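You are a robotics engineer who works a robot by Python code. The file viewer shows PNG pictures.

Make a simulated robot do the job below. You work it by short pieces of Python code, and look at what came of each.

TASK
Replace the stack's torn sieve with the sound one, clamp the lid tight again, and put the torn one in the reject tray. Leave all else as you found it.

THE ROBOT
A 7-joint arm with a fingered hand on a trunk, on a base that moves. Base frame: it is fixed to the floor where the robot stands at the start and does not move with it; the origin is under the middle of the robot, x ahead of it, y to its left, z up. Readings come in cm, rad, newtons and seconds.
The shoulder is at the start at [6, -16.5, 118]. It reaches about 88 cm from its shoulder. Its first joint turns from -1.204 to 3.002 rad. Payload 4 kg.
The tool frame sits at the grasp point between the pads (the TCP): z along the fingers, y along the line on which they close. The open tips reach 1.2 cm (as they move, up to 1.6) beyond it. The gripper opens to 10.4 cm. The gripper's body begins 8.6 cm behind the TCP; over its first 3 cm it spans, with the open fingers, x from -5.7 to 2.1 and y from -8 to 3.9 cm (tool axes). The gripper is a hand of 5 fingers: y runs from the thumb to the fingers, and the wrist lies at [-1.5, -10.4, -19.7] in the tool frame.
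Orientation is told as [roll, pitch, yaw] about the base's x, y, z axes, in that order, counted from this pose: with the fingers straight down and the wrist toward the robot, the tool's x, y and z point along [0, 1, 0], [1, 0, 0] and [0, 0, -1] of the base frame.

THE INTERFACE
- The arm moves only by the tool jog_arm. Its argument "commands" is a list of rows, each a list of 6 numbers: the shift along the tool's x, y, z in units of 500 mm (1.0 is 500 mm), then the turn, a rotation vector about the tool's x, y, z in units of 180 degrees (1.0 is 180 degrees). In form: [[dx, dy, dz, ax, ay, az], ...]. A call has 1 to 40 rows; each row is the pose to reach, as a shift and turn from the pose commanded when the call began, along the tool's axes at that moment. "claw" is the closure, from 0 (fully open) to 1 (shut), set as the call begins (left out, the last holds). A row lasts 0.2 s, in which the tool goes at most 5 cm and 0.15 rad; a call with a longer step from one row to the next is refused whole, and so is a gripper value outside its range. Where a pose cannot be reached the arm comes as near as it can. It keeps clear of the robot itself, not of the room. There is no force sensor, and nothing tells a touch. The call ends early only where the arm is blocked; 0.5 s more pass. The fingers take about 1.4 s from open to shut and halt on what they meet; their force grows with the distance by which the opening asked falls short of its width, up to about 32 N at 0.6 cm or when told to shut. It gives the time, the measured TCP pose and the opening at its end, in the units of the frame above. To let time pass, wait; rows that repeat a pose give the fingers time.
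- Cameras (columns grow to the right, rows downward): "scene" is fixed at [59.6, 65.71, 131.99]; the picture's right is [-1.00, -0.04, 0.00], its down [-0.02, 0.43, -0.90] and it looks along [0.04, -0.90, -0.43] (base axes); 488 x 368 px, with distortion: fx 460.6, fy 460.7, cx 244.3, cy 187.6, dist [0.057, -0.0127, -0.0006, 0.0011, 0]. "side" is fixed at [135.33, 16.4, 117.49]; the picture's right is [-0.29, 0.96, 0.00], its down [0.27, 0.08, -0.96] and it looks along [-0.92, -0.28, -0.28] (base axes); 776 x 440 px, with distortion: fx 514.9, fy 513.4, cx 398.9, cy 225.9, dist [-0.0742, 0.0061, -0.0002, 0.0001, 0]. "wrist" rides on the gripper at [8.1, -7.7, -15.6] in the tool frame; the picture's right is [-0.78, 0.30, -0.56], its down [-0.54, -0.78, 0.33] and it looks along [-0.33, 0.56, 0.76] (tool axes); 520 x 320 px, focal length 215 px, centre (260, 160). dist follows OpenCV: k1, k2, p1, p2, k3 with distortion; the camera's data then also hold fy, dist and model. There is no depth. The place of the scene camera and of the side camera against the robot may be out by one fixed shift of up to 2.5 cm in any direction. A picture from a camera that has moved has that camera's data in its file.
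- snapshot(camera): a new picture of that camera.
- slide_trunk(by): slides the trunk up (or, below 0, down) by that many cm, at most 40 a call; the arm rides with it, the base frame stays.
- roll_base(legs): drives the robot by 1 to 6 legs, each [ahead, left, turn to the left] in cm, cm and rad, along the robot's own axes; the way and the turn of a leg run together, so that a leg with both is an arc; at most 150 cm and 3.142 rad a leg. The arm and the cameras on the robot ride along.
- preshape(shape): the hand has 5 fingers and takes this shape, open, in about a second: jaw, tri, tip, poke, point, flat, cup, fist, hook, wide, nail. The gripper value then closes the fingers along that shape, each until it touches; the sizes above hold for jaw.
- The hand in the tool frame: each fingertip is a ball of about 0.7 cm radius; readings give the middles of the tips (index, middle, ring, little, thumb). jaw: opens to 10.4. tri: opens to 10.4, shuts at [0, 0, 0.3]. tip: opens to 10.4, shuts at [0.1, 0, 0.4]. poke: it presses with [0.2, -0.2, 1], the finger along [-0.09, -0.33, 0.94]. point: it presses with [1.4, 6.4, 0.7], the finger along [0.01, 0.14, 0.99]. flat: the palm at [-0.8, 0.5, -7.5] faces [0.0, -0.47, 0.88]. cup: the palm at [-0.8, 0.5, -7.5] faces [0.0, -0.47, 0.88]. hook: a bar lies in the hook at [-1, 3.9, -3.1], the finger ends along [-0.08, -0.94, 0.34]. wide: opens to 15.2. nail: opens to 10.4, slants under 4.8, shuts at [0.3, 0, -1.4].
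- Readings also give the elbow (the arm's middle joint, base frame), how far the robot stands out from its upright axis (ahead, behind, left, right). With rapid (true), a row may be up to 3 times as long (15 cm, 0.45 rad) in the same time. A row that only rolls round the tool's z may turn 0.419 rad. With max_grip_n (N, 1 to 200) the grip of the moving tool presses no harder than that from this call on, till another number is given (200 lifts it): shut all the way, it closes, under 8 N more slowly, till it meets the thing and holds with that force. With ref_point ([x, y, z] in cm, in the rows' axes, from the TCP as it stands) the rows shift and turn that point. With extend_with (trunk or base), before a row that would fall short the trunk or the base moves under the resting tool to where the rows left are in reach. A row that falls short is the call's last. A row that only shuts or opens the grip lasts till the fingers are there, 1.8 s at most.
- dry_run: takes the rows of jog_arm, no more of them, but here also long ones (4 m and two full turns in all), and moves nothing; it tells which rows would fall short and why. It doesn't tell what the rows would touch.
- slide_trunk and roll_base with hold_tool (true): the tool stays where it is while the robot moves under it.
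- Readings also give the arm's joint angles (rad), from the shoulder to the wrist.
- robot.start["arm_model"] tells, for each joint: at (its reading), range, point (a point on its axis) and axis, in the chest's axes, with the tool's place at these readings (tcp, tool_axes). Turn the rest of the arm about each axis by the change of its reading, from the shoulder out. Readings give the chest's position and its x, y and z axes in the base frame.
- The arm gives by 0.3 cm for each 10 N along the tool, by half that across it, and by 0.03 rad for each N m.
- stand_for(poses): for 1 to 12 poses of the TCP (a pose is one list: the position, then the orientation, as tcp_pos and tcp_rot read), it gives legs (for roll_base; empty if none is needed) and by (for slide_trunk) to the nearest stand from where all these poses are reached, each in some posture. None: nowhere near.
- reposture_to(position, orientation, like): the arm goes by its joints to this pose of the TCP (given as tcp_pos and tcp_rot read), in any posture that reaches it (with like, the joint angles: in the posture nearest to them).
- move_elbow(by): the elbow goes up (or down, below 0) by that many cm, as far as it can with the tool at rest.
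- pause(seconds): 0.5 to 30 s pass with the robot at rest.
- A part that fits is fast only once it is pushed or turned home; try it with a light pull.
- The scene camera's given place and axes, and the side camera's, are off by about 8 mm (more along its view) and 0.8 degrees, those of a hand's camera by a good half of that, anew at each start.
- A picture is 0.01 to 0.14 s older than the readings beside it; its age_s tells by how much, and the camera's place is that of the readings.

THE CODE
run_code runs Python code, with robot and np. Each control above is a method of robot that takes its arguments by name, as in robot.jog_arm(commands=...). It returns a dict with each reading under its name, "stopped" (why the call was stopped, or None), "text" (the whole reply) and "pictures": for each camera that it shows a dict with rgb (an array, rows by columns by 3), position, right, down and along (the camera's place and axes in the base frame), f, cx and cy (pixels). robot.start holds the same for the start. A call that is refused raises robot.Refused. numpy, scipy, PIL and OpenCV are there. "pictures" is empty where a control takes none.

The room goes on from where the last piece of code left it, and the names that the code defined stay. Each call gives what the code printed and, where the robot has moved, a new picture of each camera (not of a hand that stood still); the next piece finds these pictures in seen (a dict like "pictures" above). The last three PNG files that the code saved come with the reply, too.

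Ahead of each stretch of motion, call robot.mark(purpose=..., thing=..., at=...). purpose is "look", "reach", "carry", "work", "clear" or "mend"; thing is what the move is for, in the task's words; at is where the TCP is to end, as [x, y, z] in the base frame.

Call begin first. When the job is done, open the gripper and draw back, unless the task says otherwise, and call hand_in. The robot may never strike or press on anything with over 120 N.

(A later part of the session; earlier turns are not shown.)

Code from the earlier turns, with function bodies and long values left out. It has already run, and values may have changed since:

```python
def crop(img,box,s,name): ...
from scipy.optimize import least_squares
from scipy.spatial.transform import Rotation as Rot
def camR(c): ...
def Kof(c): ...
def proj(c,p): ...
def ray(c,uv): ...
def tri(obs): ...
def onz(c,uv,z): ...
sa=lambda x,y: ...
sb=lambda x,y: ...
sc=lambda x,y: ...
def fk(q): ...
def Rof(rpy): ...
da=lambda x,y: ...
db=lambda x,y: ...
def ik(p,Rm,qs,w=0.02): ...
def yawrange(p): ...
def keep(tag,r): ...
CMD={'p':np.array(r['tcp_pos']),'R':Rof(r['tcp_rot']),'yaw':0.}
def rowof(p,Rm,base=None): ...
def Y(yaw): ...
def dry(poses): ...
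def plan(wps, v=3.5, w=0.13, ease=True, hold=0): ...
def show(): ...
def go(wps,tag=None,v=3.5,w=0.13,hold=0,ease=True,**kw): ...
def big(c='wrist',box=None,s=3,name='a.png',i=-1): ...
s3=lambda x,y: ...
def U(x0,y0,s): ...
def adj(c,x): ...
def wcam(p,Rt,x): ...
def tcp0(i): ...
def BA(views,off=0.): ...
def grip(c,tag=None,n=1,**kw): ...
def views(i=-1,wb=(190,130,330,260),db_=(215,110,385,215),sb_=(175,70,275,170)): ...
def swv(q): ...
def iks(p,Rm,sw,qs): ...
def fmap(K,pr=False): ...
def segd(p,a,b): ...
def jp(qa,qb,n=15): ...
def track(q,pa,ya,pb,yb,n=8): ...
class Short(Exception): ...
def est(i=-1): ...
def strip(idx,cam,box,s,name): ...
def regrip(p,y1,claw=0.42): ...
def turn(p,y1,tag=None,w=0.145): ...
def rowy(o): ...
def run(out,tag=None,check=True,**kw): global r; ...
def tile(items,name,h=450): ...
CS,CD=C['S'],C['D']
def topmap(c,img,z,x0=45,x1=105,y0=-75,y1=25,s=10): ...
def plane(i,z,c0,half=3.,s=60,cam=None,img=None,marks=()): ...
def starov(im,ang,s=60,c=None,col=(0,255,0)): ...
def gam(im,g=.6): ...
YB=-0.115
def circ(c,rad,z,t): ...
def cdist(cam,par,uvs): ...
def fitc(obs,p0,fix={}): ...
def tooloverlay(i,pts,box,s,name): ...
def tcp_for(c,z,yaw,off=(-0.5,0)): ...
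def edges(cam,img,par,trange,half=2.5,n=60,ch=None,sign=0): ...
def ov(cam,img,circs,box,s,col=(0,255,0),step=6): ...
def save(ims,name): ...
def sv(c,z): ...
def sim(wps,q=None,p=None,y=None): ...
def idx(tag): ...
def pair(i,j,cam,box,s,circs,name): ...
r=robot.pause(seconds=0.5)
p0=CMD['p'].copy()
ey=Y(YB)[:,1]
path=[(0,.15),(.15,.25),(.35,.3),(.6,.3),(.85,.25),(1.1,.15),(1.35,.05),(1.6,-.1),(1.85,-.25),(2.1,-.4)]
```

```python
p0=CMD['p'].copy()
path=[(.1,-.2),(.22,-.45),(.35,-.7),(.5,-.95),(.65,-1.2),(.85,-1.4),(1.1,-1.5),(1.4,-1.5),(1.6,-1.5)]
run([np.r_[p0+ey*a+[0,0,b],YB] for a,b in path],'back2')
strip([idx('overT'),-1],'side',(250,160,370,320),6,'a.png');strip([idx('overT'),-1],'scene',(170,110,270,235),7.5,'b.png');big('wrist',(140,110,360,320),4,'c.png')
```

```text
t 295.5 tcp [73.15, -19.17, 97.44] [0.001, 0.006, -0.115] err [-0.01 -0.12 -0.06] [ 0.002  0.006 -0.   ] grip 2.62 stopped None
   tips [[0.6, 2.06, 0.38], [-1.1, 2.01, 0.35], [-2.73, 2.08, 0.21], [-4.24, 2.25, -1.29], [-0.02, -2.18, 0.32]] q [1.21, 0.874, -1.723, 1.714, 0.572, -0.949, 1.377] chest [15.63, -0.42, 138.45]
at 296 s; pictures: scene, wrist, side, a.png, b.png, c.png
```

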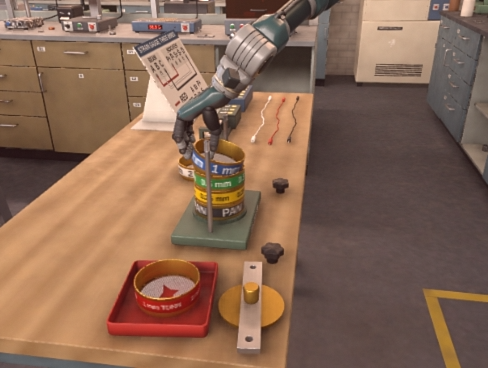

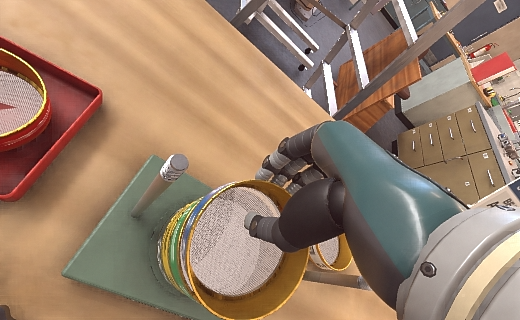

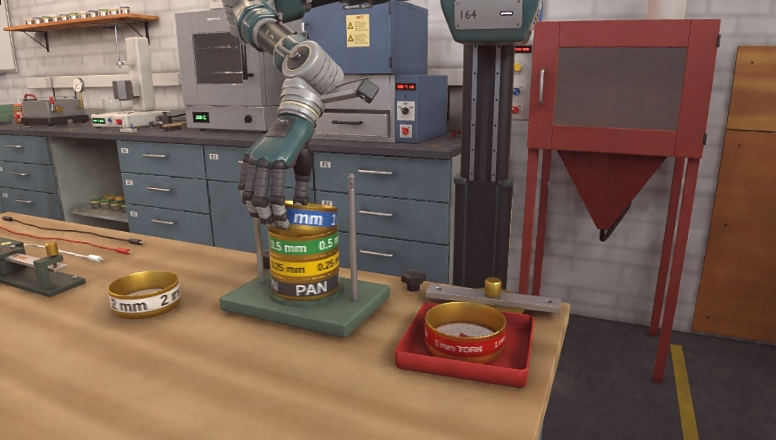

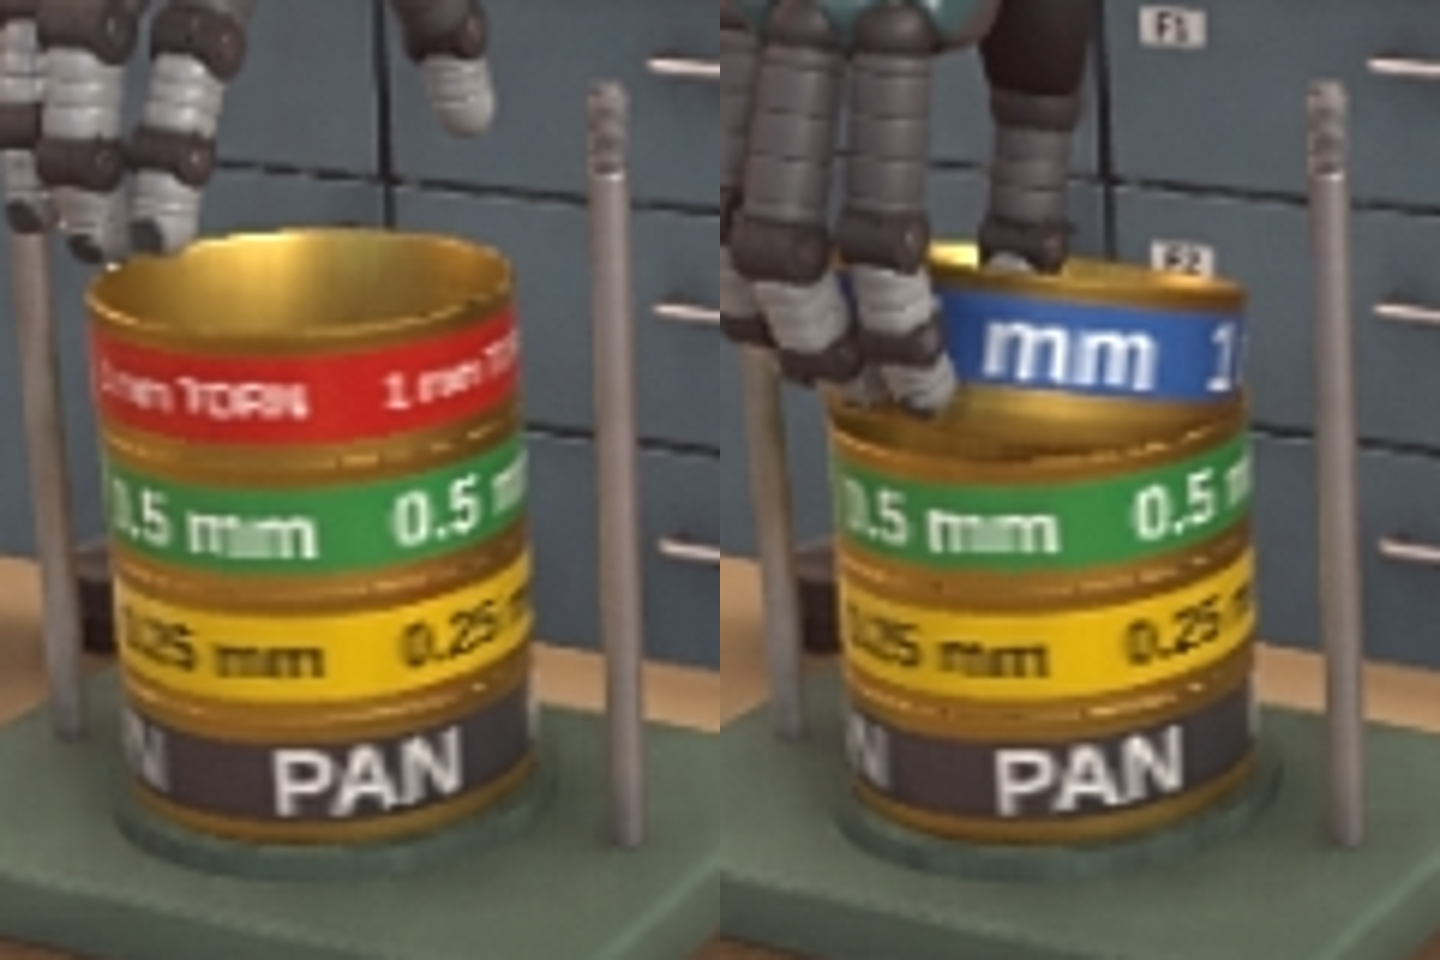

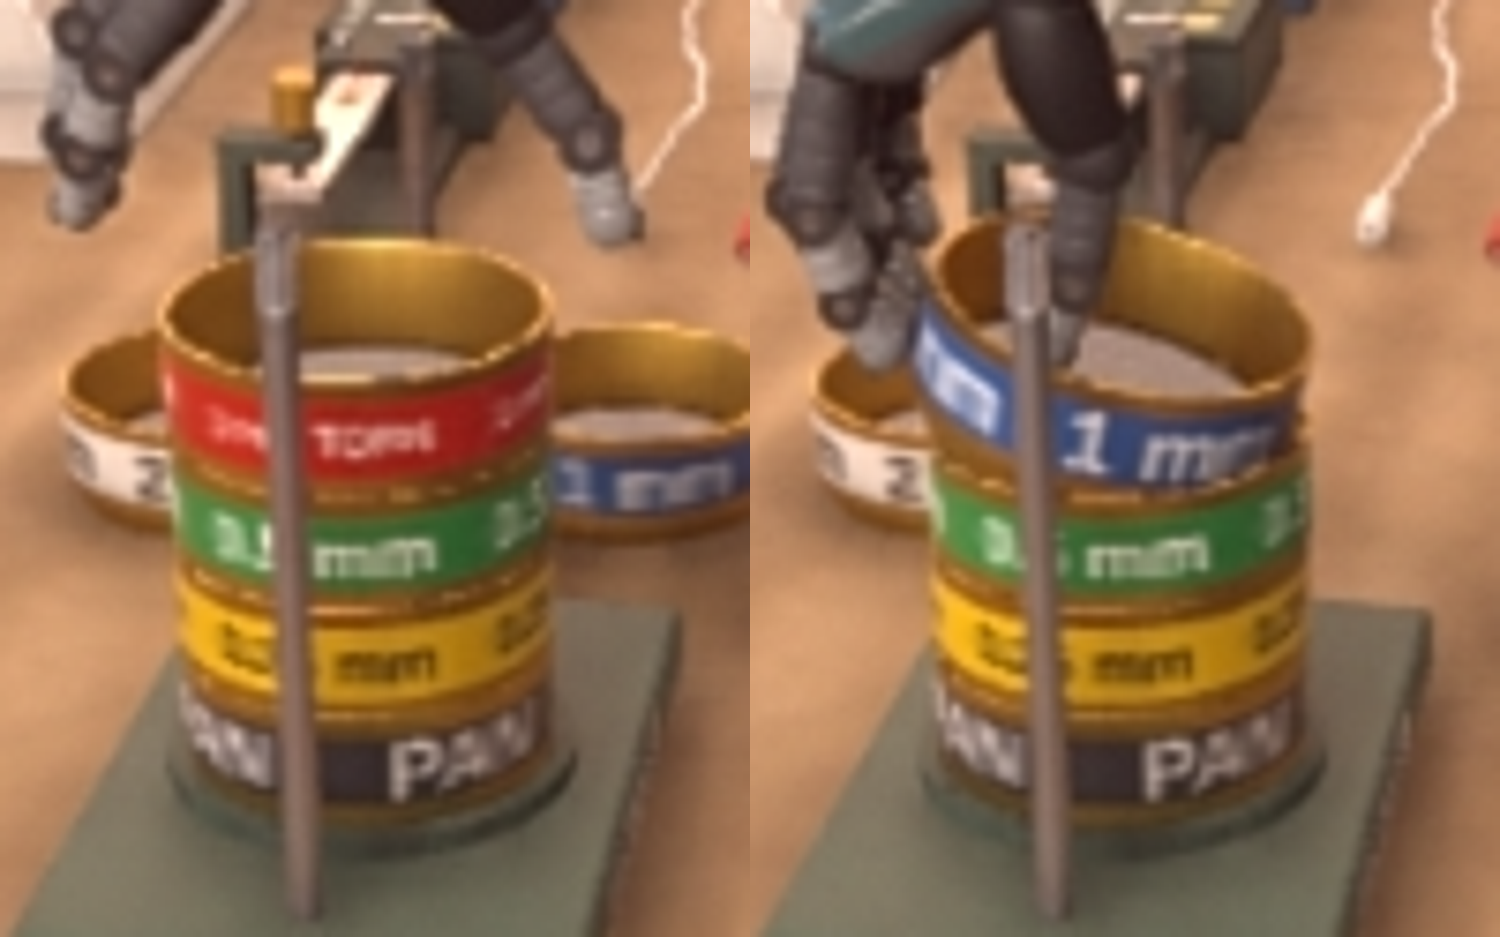

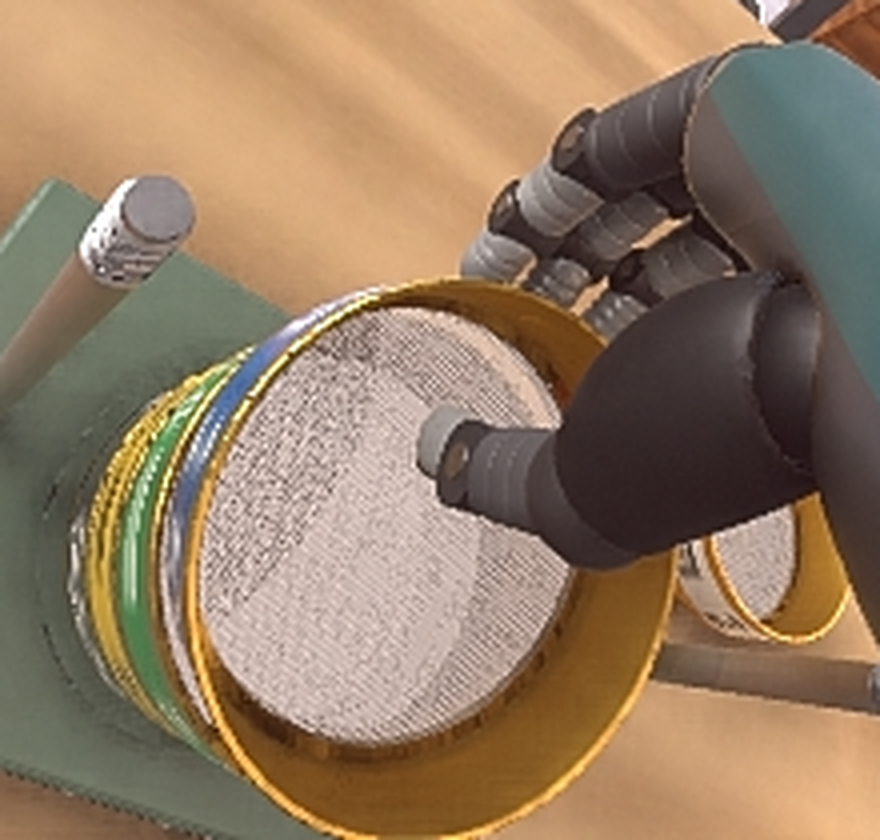

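```python
def circ3(p,rad,t,dz=0):
    Rm=Rot.from_rotvec([p[3],p[4],0]).as_matrix()
    return p[:3]+np.c_[rad*np.cos(t),rad*np.sin(t),np.full(len(t),dz)]@Rm.T
def d3(cam,P3,uvs):
    e=proj(cam,P3);cen=e.mean(0);out=[]
    for uv in uvs:
        k=np.argmin(((e[:-1]-uv)**2).sum(1));tg=e[k+1]-e[k-1 if k else -2];n=np.array([tg[1],-tg[0]]);n/=np.linalg.norm(n)
        if n@(e[k]-cen)<0:n=-n
        out.append((np.array(uv)-e[k])@n)
    return np.array(out)
tt=np.linspace(0,2*np.pi,721)
def fit3(obs,p0):
    f=lambda p:np.concatenate([d3(c,circ3(p,rad,tt,dz),np.array(u)) for c,rad,dz,u in obs])
    s=least_squares(f,p0,loss='soft_l1',diff_step=None,x_scale=[1,1,1,.1,.1]);return s.x,s.fun
uw=U(140,110,4);us_=U(170-100,110,7.5);ud=U(250-120,160,6)
obs=[(est()[2],5.12,0,[uw(*p) for p in[(190,600),(215,440),(290,340),(430,278),(540,297),(600,345),(673,600),(640,710),(530,815),(280,805),(215,725)]]),
(CS,5.12,0,[us_(*p) for p in[(930,265),(975,222),(1140,222),(1250,268),(1312,345)]]),
(CD,5.12,-.57,[ud(*p) for p in[(960,292),(1100,301),(1220,313)]]),(CD,5.12,-2.76,[ud(*p) for p in[(980,385),(1100,396),(1210,403)]]),(CD,5.12,0,[ud(1249,292)])]
ps,e=fit3(obs,np.array([69.3,-19.1,98.5,0,-.2]));print(ps.round(3),e.round(1))
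rim=circ3(ps,5.02,tt);k=rim[:,2].argmax();print('high',rim[k].round(2),np.degrees(tt[k]),'low',rim[rim[:,2].argmin()].round(2),'tilt',np.degrees(np.hypot(*ps[3:])))
for a in(-60,-45,-30,-15,0,15):print(a,circ3(ps,5.02,np.radians([a])).round(2),circ3(np.array([69.3,-19.14,98.28,0,0]),5.02,np.radians([a])).round(2))
print('bottom centre',circ3(ps,0,np.array([0.]),-3.2))
```

```text
[ 6.8976e+01 -1.9002e+01  9.8610e+01 -6.5000e-02 -2.3200e-01] [-1.5  1.3  1.3  0.1 -0.8 -2.2 -0.1  1.9  0.1 -0.7 -0.5 -0.6 -0.6 -0.4
 -0.6  0.6  0.3 -0.9 -0.  -0.7 -0.8 -0.1  0.9]
high [ 73.67 -20.3   99.81] 344.5 low [ 64.28 -17.7   97.41] tilt 13.80199971161983
-60 [[ 71.39 -23.32  99.47]] [[ 71.81 -23.49  98.28]]
-45 [[ 72.4  -22.52  99.65]] [[ 72.85 -22.69  98.28]]
-30 [[ 73.19 -21.47  99.77]] [[ 73.65 -21.65  98.28]]
-15 [[ 73.69 -20.26  99.81]] [[ 74.15 -20.44  98.28]]
0 [[ 73.86 -18.96  99.76]] [[ 74.32 -19.14  98.28]]
15 [[ 73.71 -17.67  99.64]] [[ 74.15 -17.84  98.28]]
bottom centre [[ 69.71130183 -19.20805232  95.50212404]]
at 296 s; pictures: none, as the robot has not moved
```

```python
robot.mark(purpose='mend',thing='sound sieve: press its high edge down into the seat',at=[74.2,-20.1,98.9])
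go([([73.35,-19.2,100.6],YB),([73.72,-19.95,101.5],-.18)],v=1.0)
run([np.r_[CMD['p'],CMD['yaw']]]*7,'notch',claw=1.0,max_grip_n=12)
big('side',(235,160,370,290),7,'a.png');big('scene',(160,100,270,200),9,'b.png');big('wrist',(140,110,360,320),4,'c.png')
```

```text
t 297.6 tcp [73.77, -19.9, 101.51] [0.002, 0.001, -0.179] err [0.05 0.05 0.01] [0.002 0.001 0.001] grip 2.62 stopped None
   tips [[0.6, 2.06, 0.38], [-1.1, 2.01, 0.35], [-2.73, 2.08, 0.21], [-4.24, 2.25, -1.29], [-0.02, -2.18, 0.32]] q [1.3, 0.908, -1.716, 1.773, 0.653, -1.038, 1.382] chest [15.66, -0.49, 138.0]
t 300.1 tcp [73.77, -19.9, 101.51] [0.002, 0.001, -0.179] err [0.05 0.05 0.01] [0.002 0.001 0.001] grip 0.02 stopped None
   tips [[0.7, 0.5, 0.32], [-1.12, 0.13, 0.4], [-2.75, 0.4, -0.01], [-4.23, 0.58, -1.2], [0.06, -0.24, 0.2]] q [1.3, 0.908, -1.717, 1.773, 0.653, -1.037, 1.382] chest [15.67, -0.49, 138.0]
at 300 s; pictures: scene, wrist, side, a.png, b.png, c.png
```

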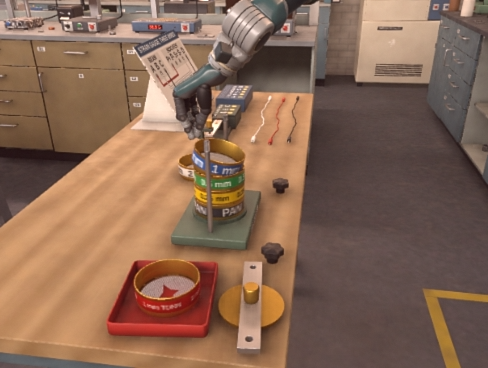

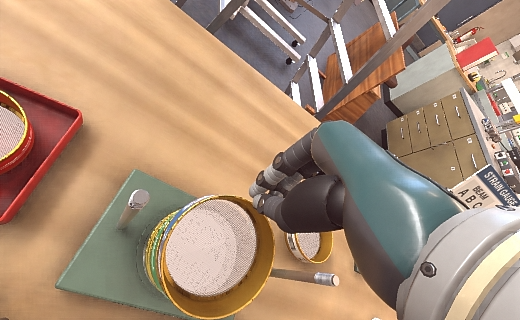

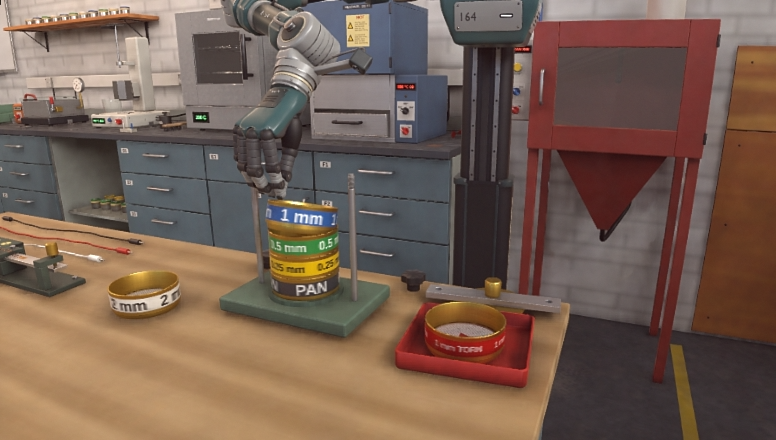

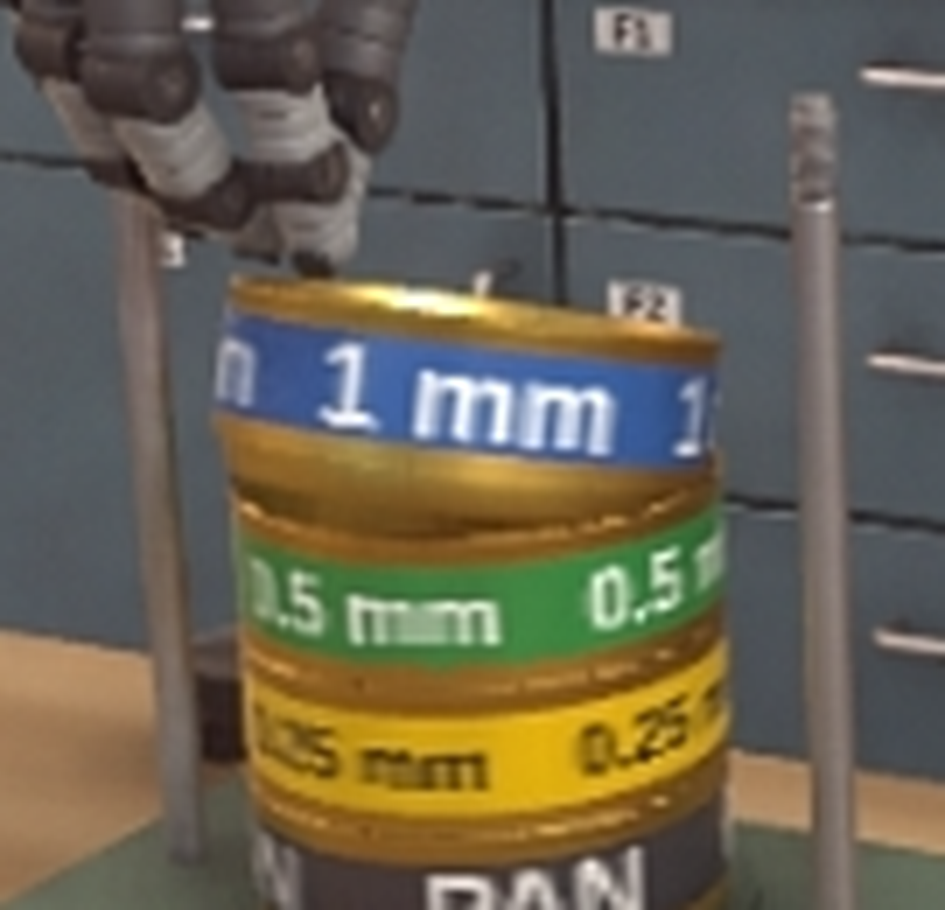

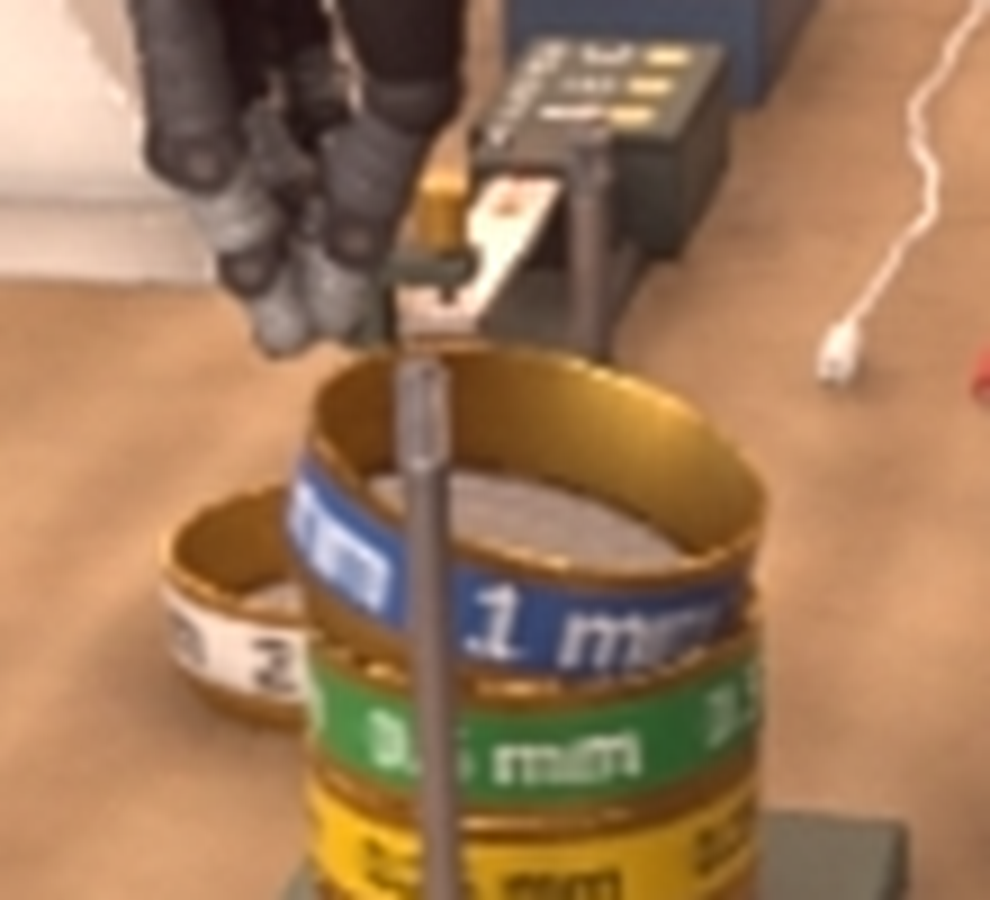

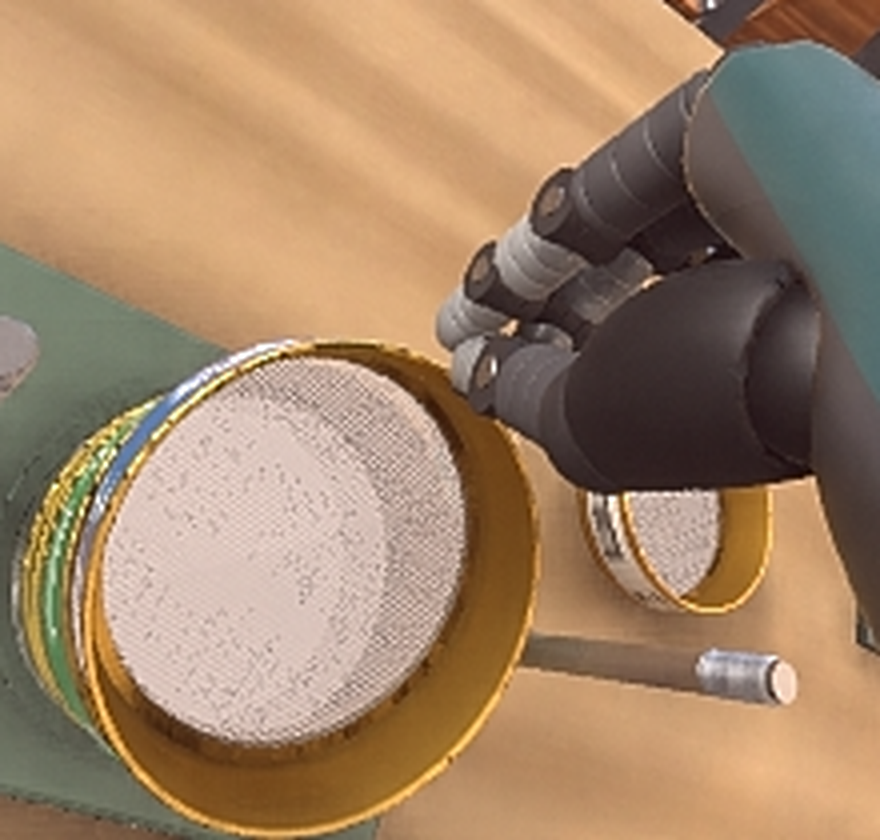

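```python
path=[(73.65,101.1),(73.63,100.8),(73.68,100.55),(73.75,100.3),(73.83,100.05)]
run([np.r_[x,-19.98,z,-.18] for x,z in path],'press1')
strip([-2,-1],'side',(245,170,360,310),6.5,'a.png');strip([-2,-1],'scene',(170,110,260,230),8,'b.png')
```

```text
t 301.7 tcp [73.93, -20.0, 100.11] [0.002, 0.001, -0.179] err [ 0.1  -0.02  0.06] [0.002 0.001 0.001] grip 0.02 stopped None
   tips [[0.77, 0.56, 0.49], [-1.12, 0.13, 0.4], [-2.74, -0.04, 0.0], [-4.32, 0.16, -1.24], [0.01, -0.39, 0.16]] q [1.272, 0.894, -1.717, 1.742, 0.63, -1.014, 1.391] chest [15.7, -0.49, 138.0]
at 302 s; pictures: scene, wrist, side, a.png, b.png
```

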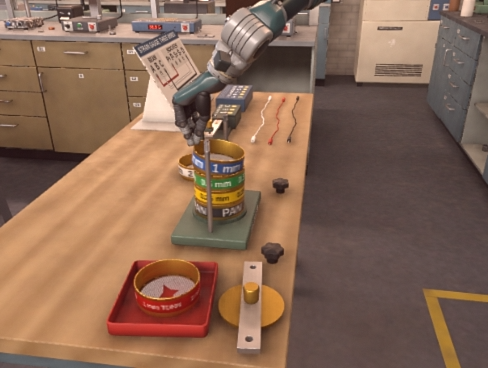

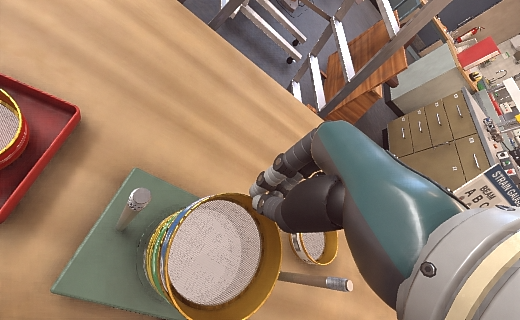

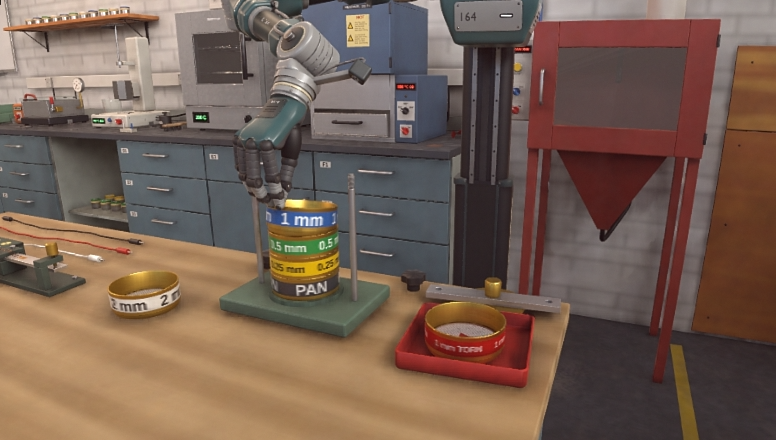

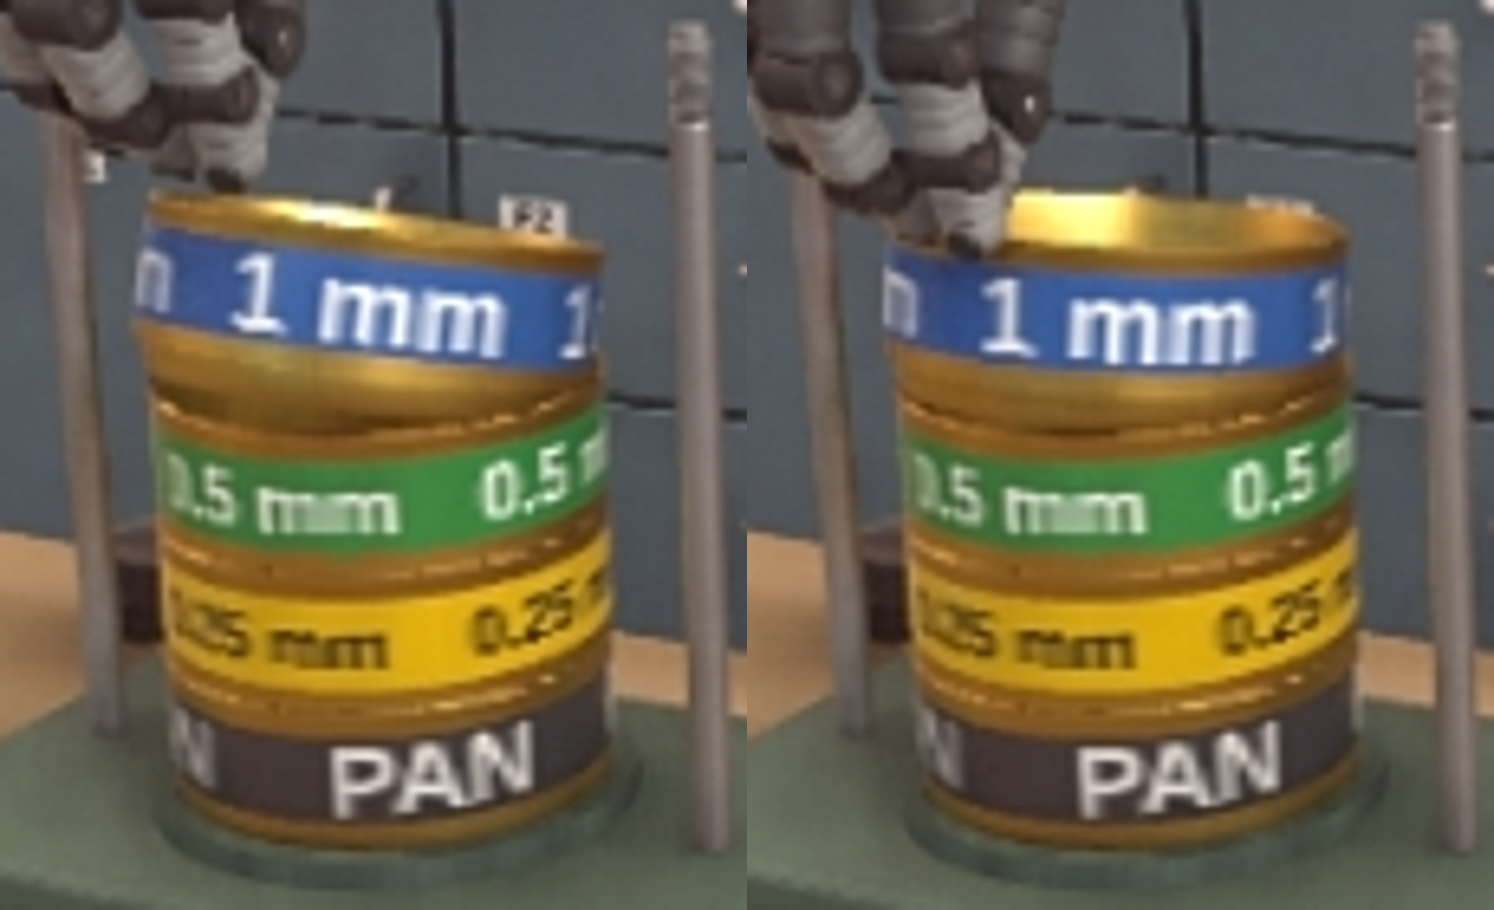

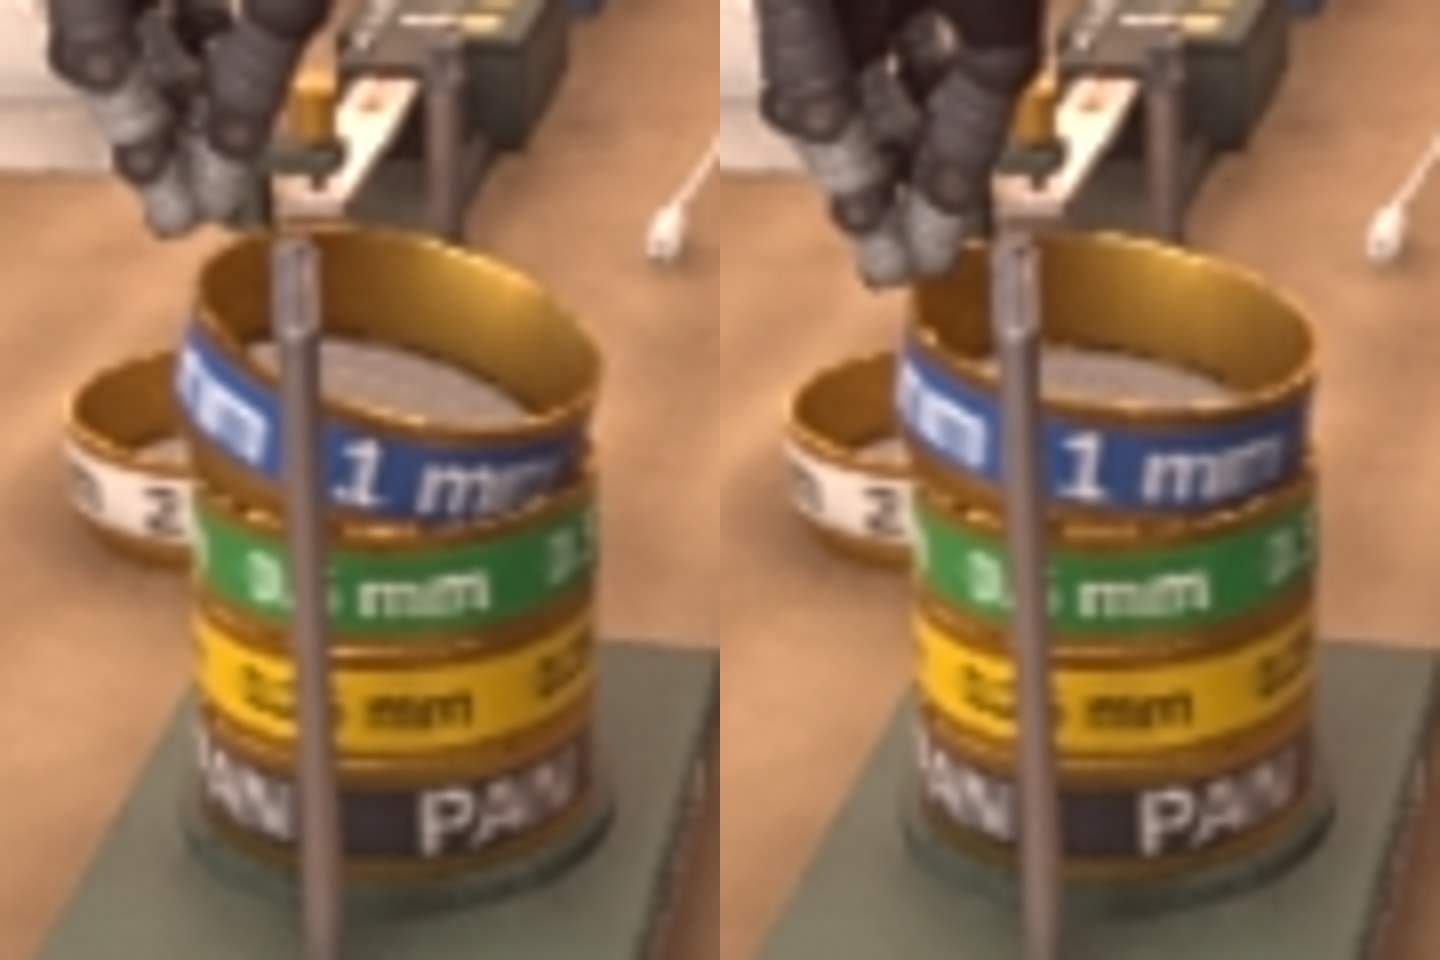

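```python
path=[(73.9,99.8),(73.97,99.55),(74.03,99.35),(74.07,99.17)]
run([np.r_[x,-20.02,z,-.18] for x,z in path],'press2')
cs=sv((69.3,-19.14),98.28)
pair(idx('overT'),-1,'side',(250,185,350,265),7.5,cs,'a.png');pair(idx('overT'),-1,'scene',(180,130,255,200),10,cs,'b.png')
```

```text
t 302.9 tcp [74.15, -20.11, 99.73] [0.004, -0.002, -0.179] err [ 0.08 -0.09  0.56] [ 0.004 -0.003  0.001] grip 0.02 stopped None
   tips [[0.53, 0.54, 0.43], [-1.1, 0.09, 0.27], [-2.76, -0.16, -0.05], [-4.24, 0.18, -1.21], [0.01, -0.39, 0.16]] q [1.271, 0.881, -1.733, 1.717, 0.618, -0.993, 1.401] chest [15.35, -0.42, 138.24]
at 303 s; pictures: scene, wrist, side, a.png, b.png
```

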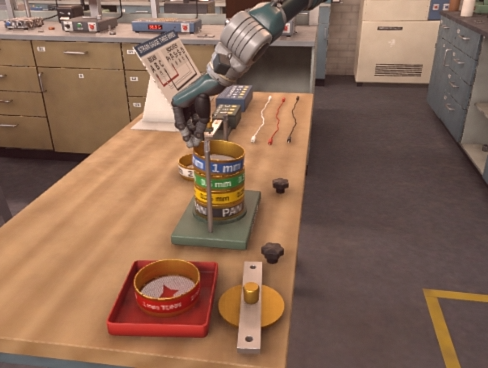

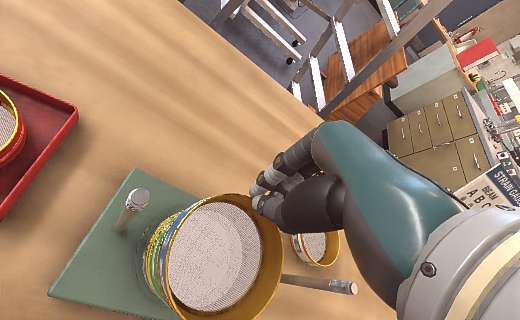

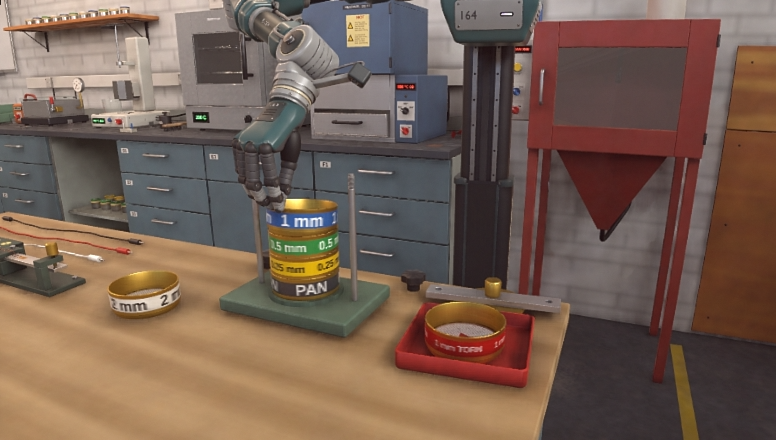

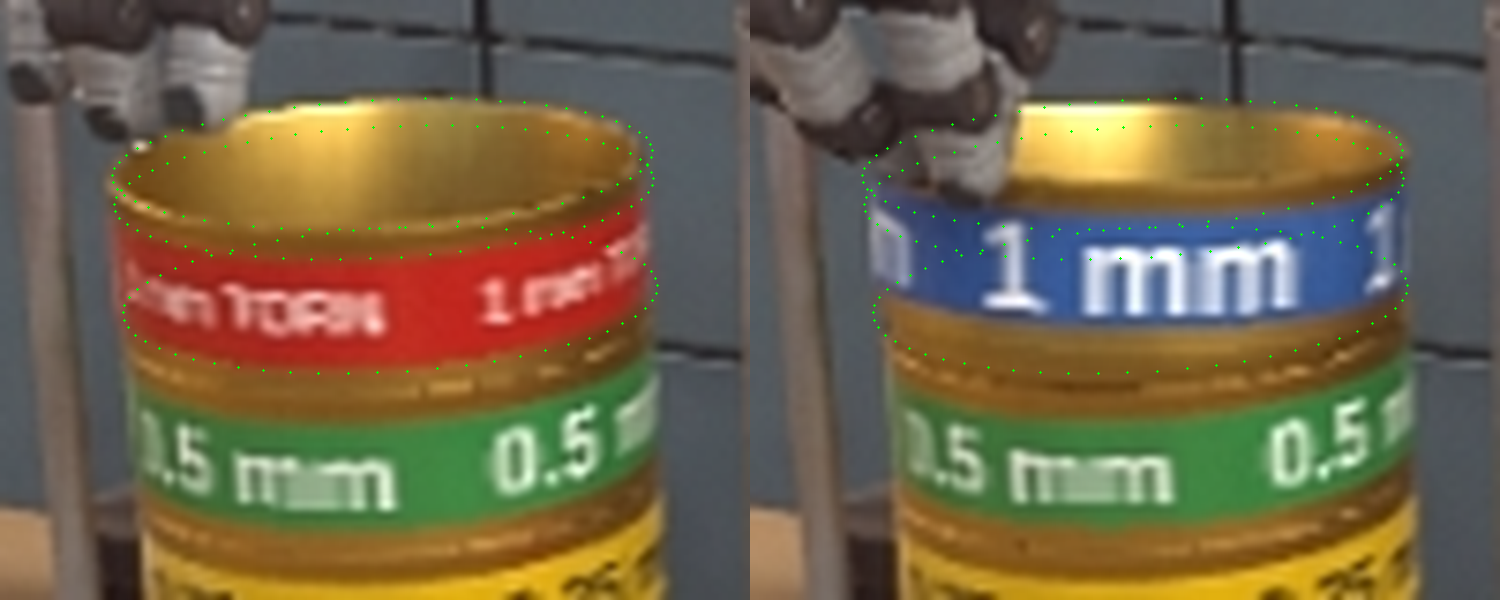

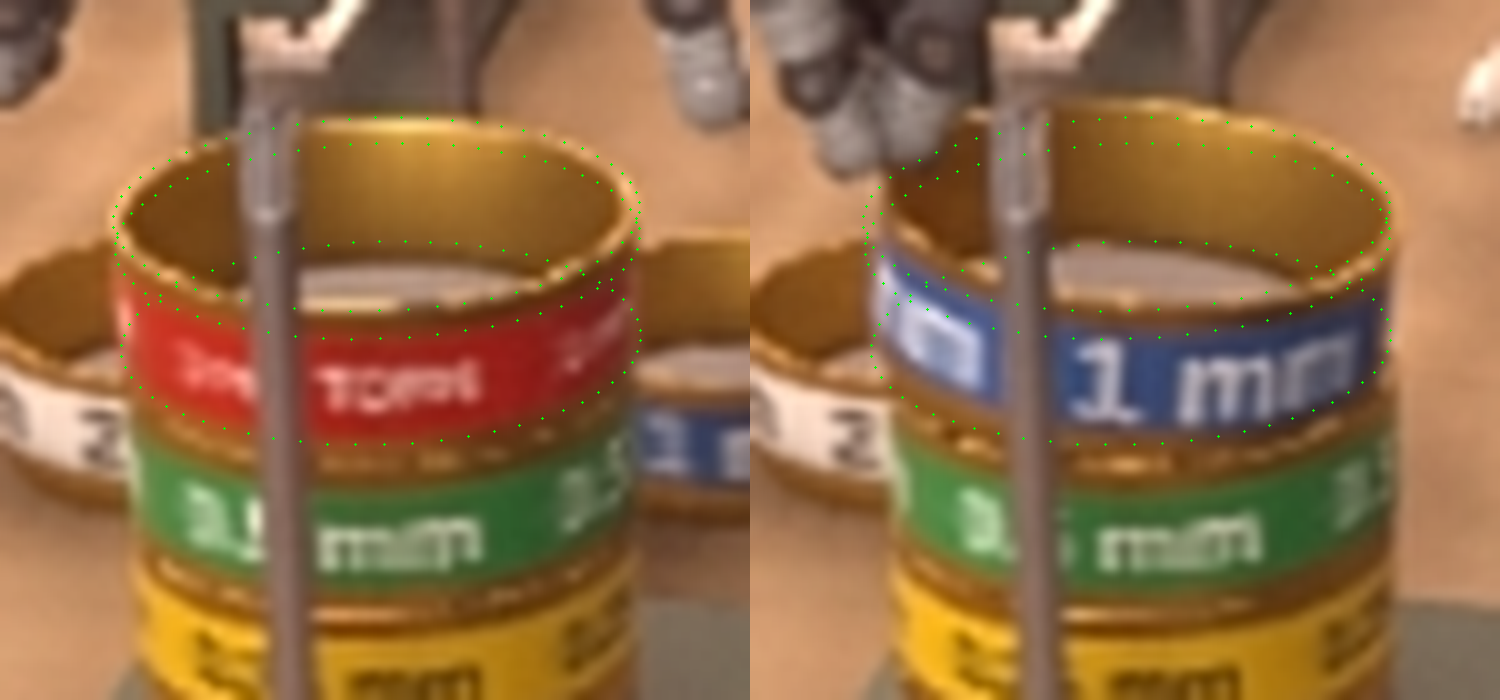

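```python
tile([(idx('liftS'),'side',(168,225,238,275)),(idx('liftS'),'scene',(228,135,288,178))],'a.png',h=560)
tile([(idx('lift2a'),'scene',(183,115,250,165)),(idx('liftBar2'),'side',(255,145,345,185))],'b.png',h=440)
big('wrist',(130,180,300,320),8,'c.png')
```

```text
at 303 s; pictures: a.png, b.png, c.png
```

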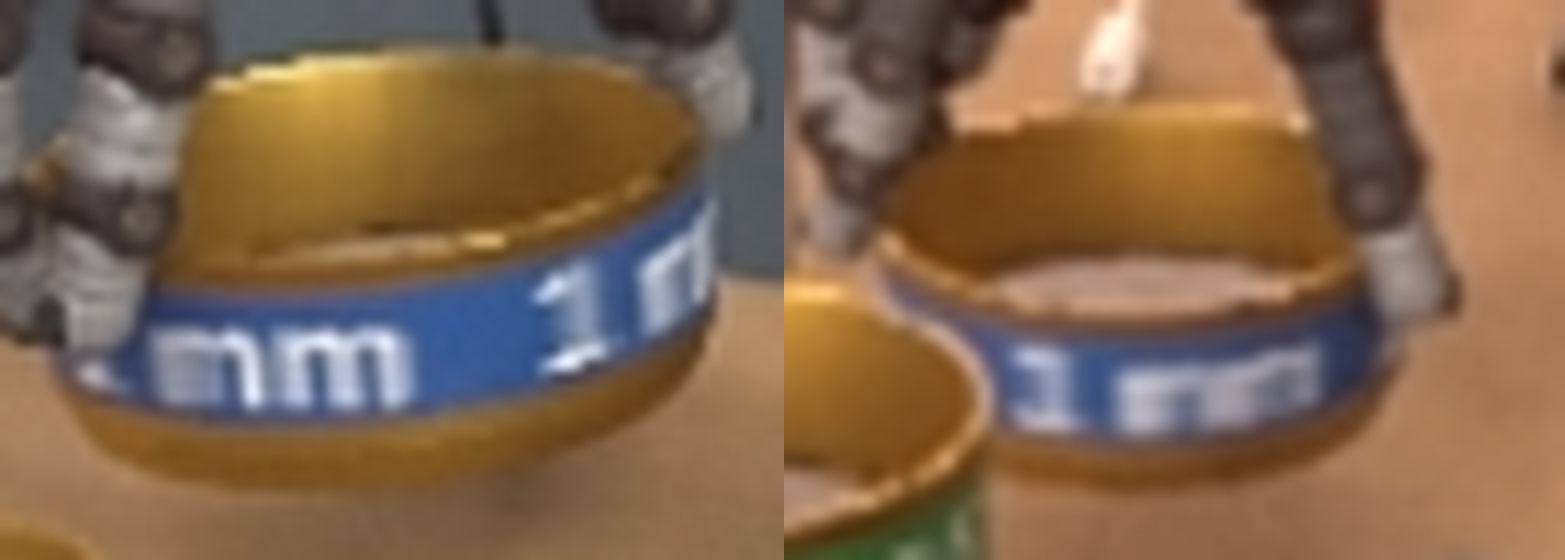

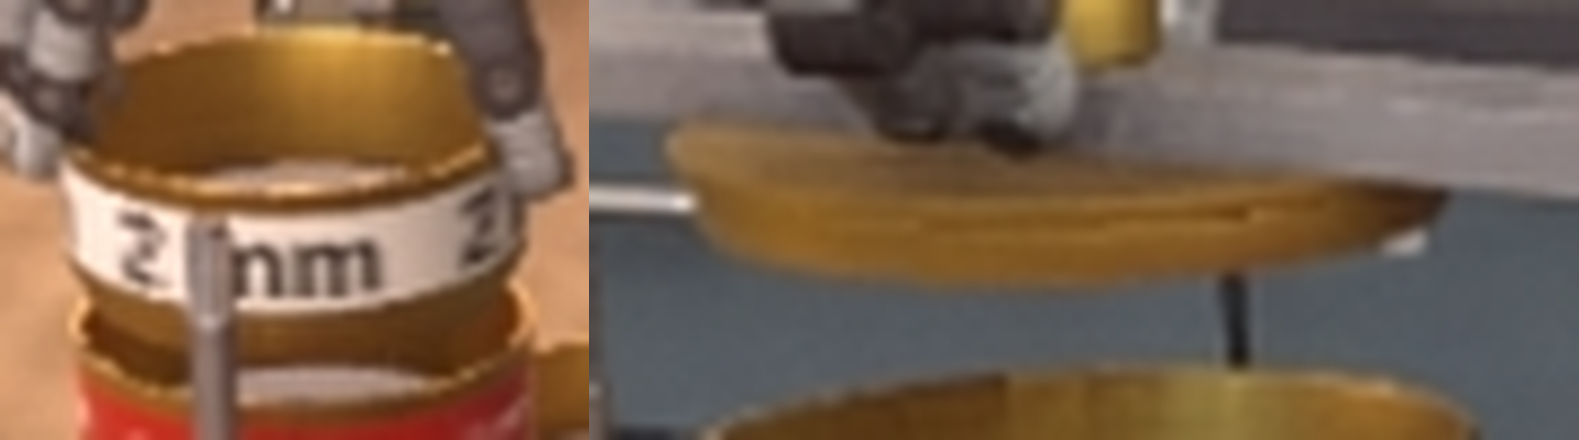

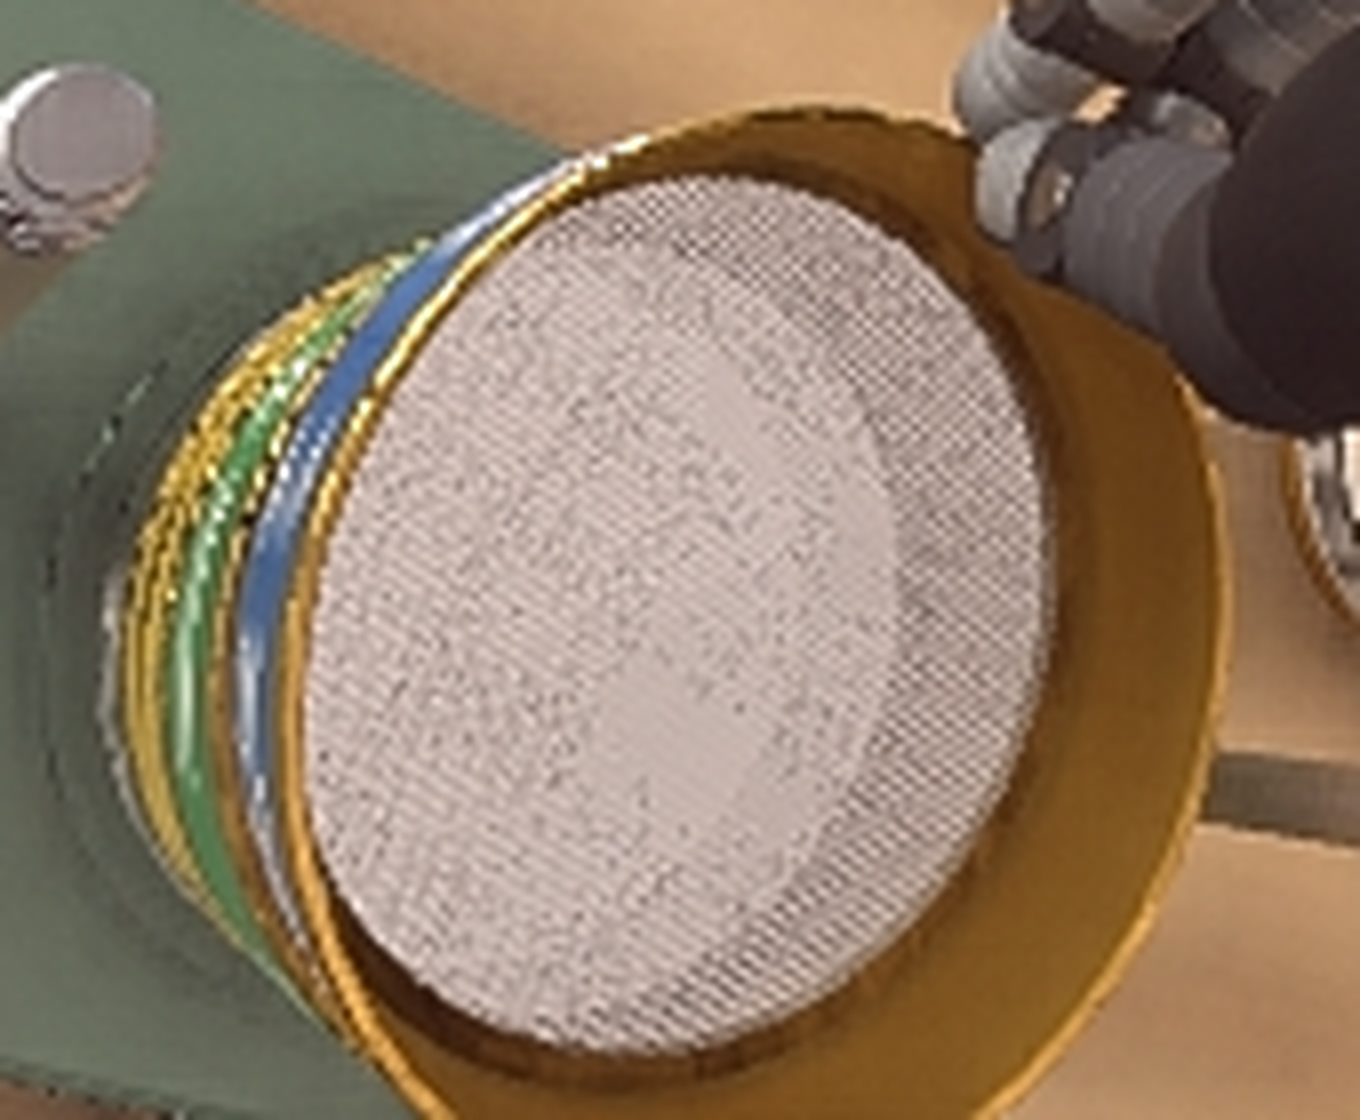

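```python
path=[(74.0,-20.0,99.4),(73.88,-19.97,99.42),(73.76,-19.94,99.42),(73.64,-19.91,99.4),(73.55,-19.89,99.38)]
run([np.r_[x,y,z,-.18] for x,y,z in path],'drag1')
pair(idx('overT'),-1,'side',(250,185,350,310),7.5,cs,'a.png');pair(idx('overT'),-1,'scene',(180,130,255,230),10,cs,'b.png')
```

```text
t 304.4 tcp [73.8, -20.07, 99.81] [0.004, -0.004, -0.179] err [ 0.25 -0.18  0.43] [ 0.003 -0.005  0.001] grip 0.02 stopped None
   tips [[0.59, 0.39, 0.42], [-1.16, 0.31, 0.43], [-2.76, -0.16, -0.05], [-4.24, 0.18, -1.21], [-0.12, 0.03, 0.13]] q [1.267, 0.892, -1.731, 1.738, 0.609, -1.004, 1.41] chest [15.69, -0.44, 138.27]
at 304 s; pictures: scene, wrist, side, a.png, b.png
```

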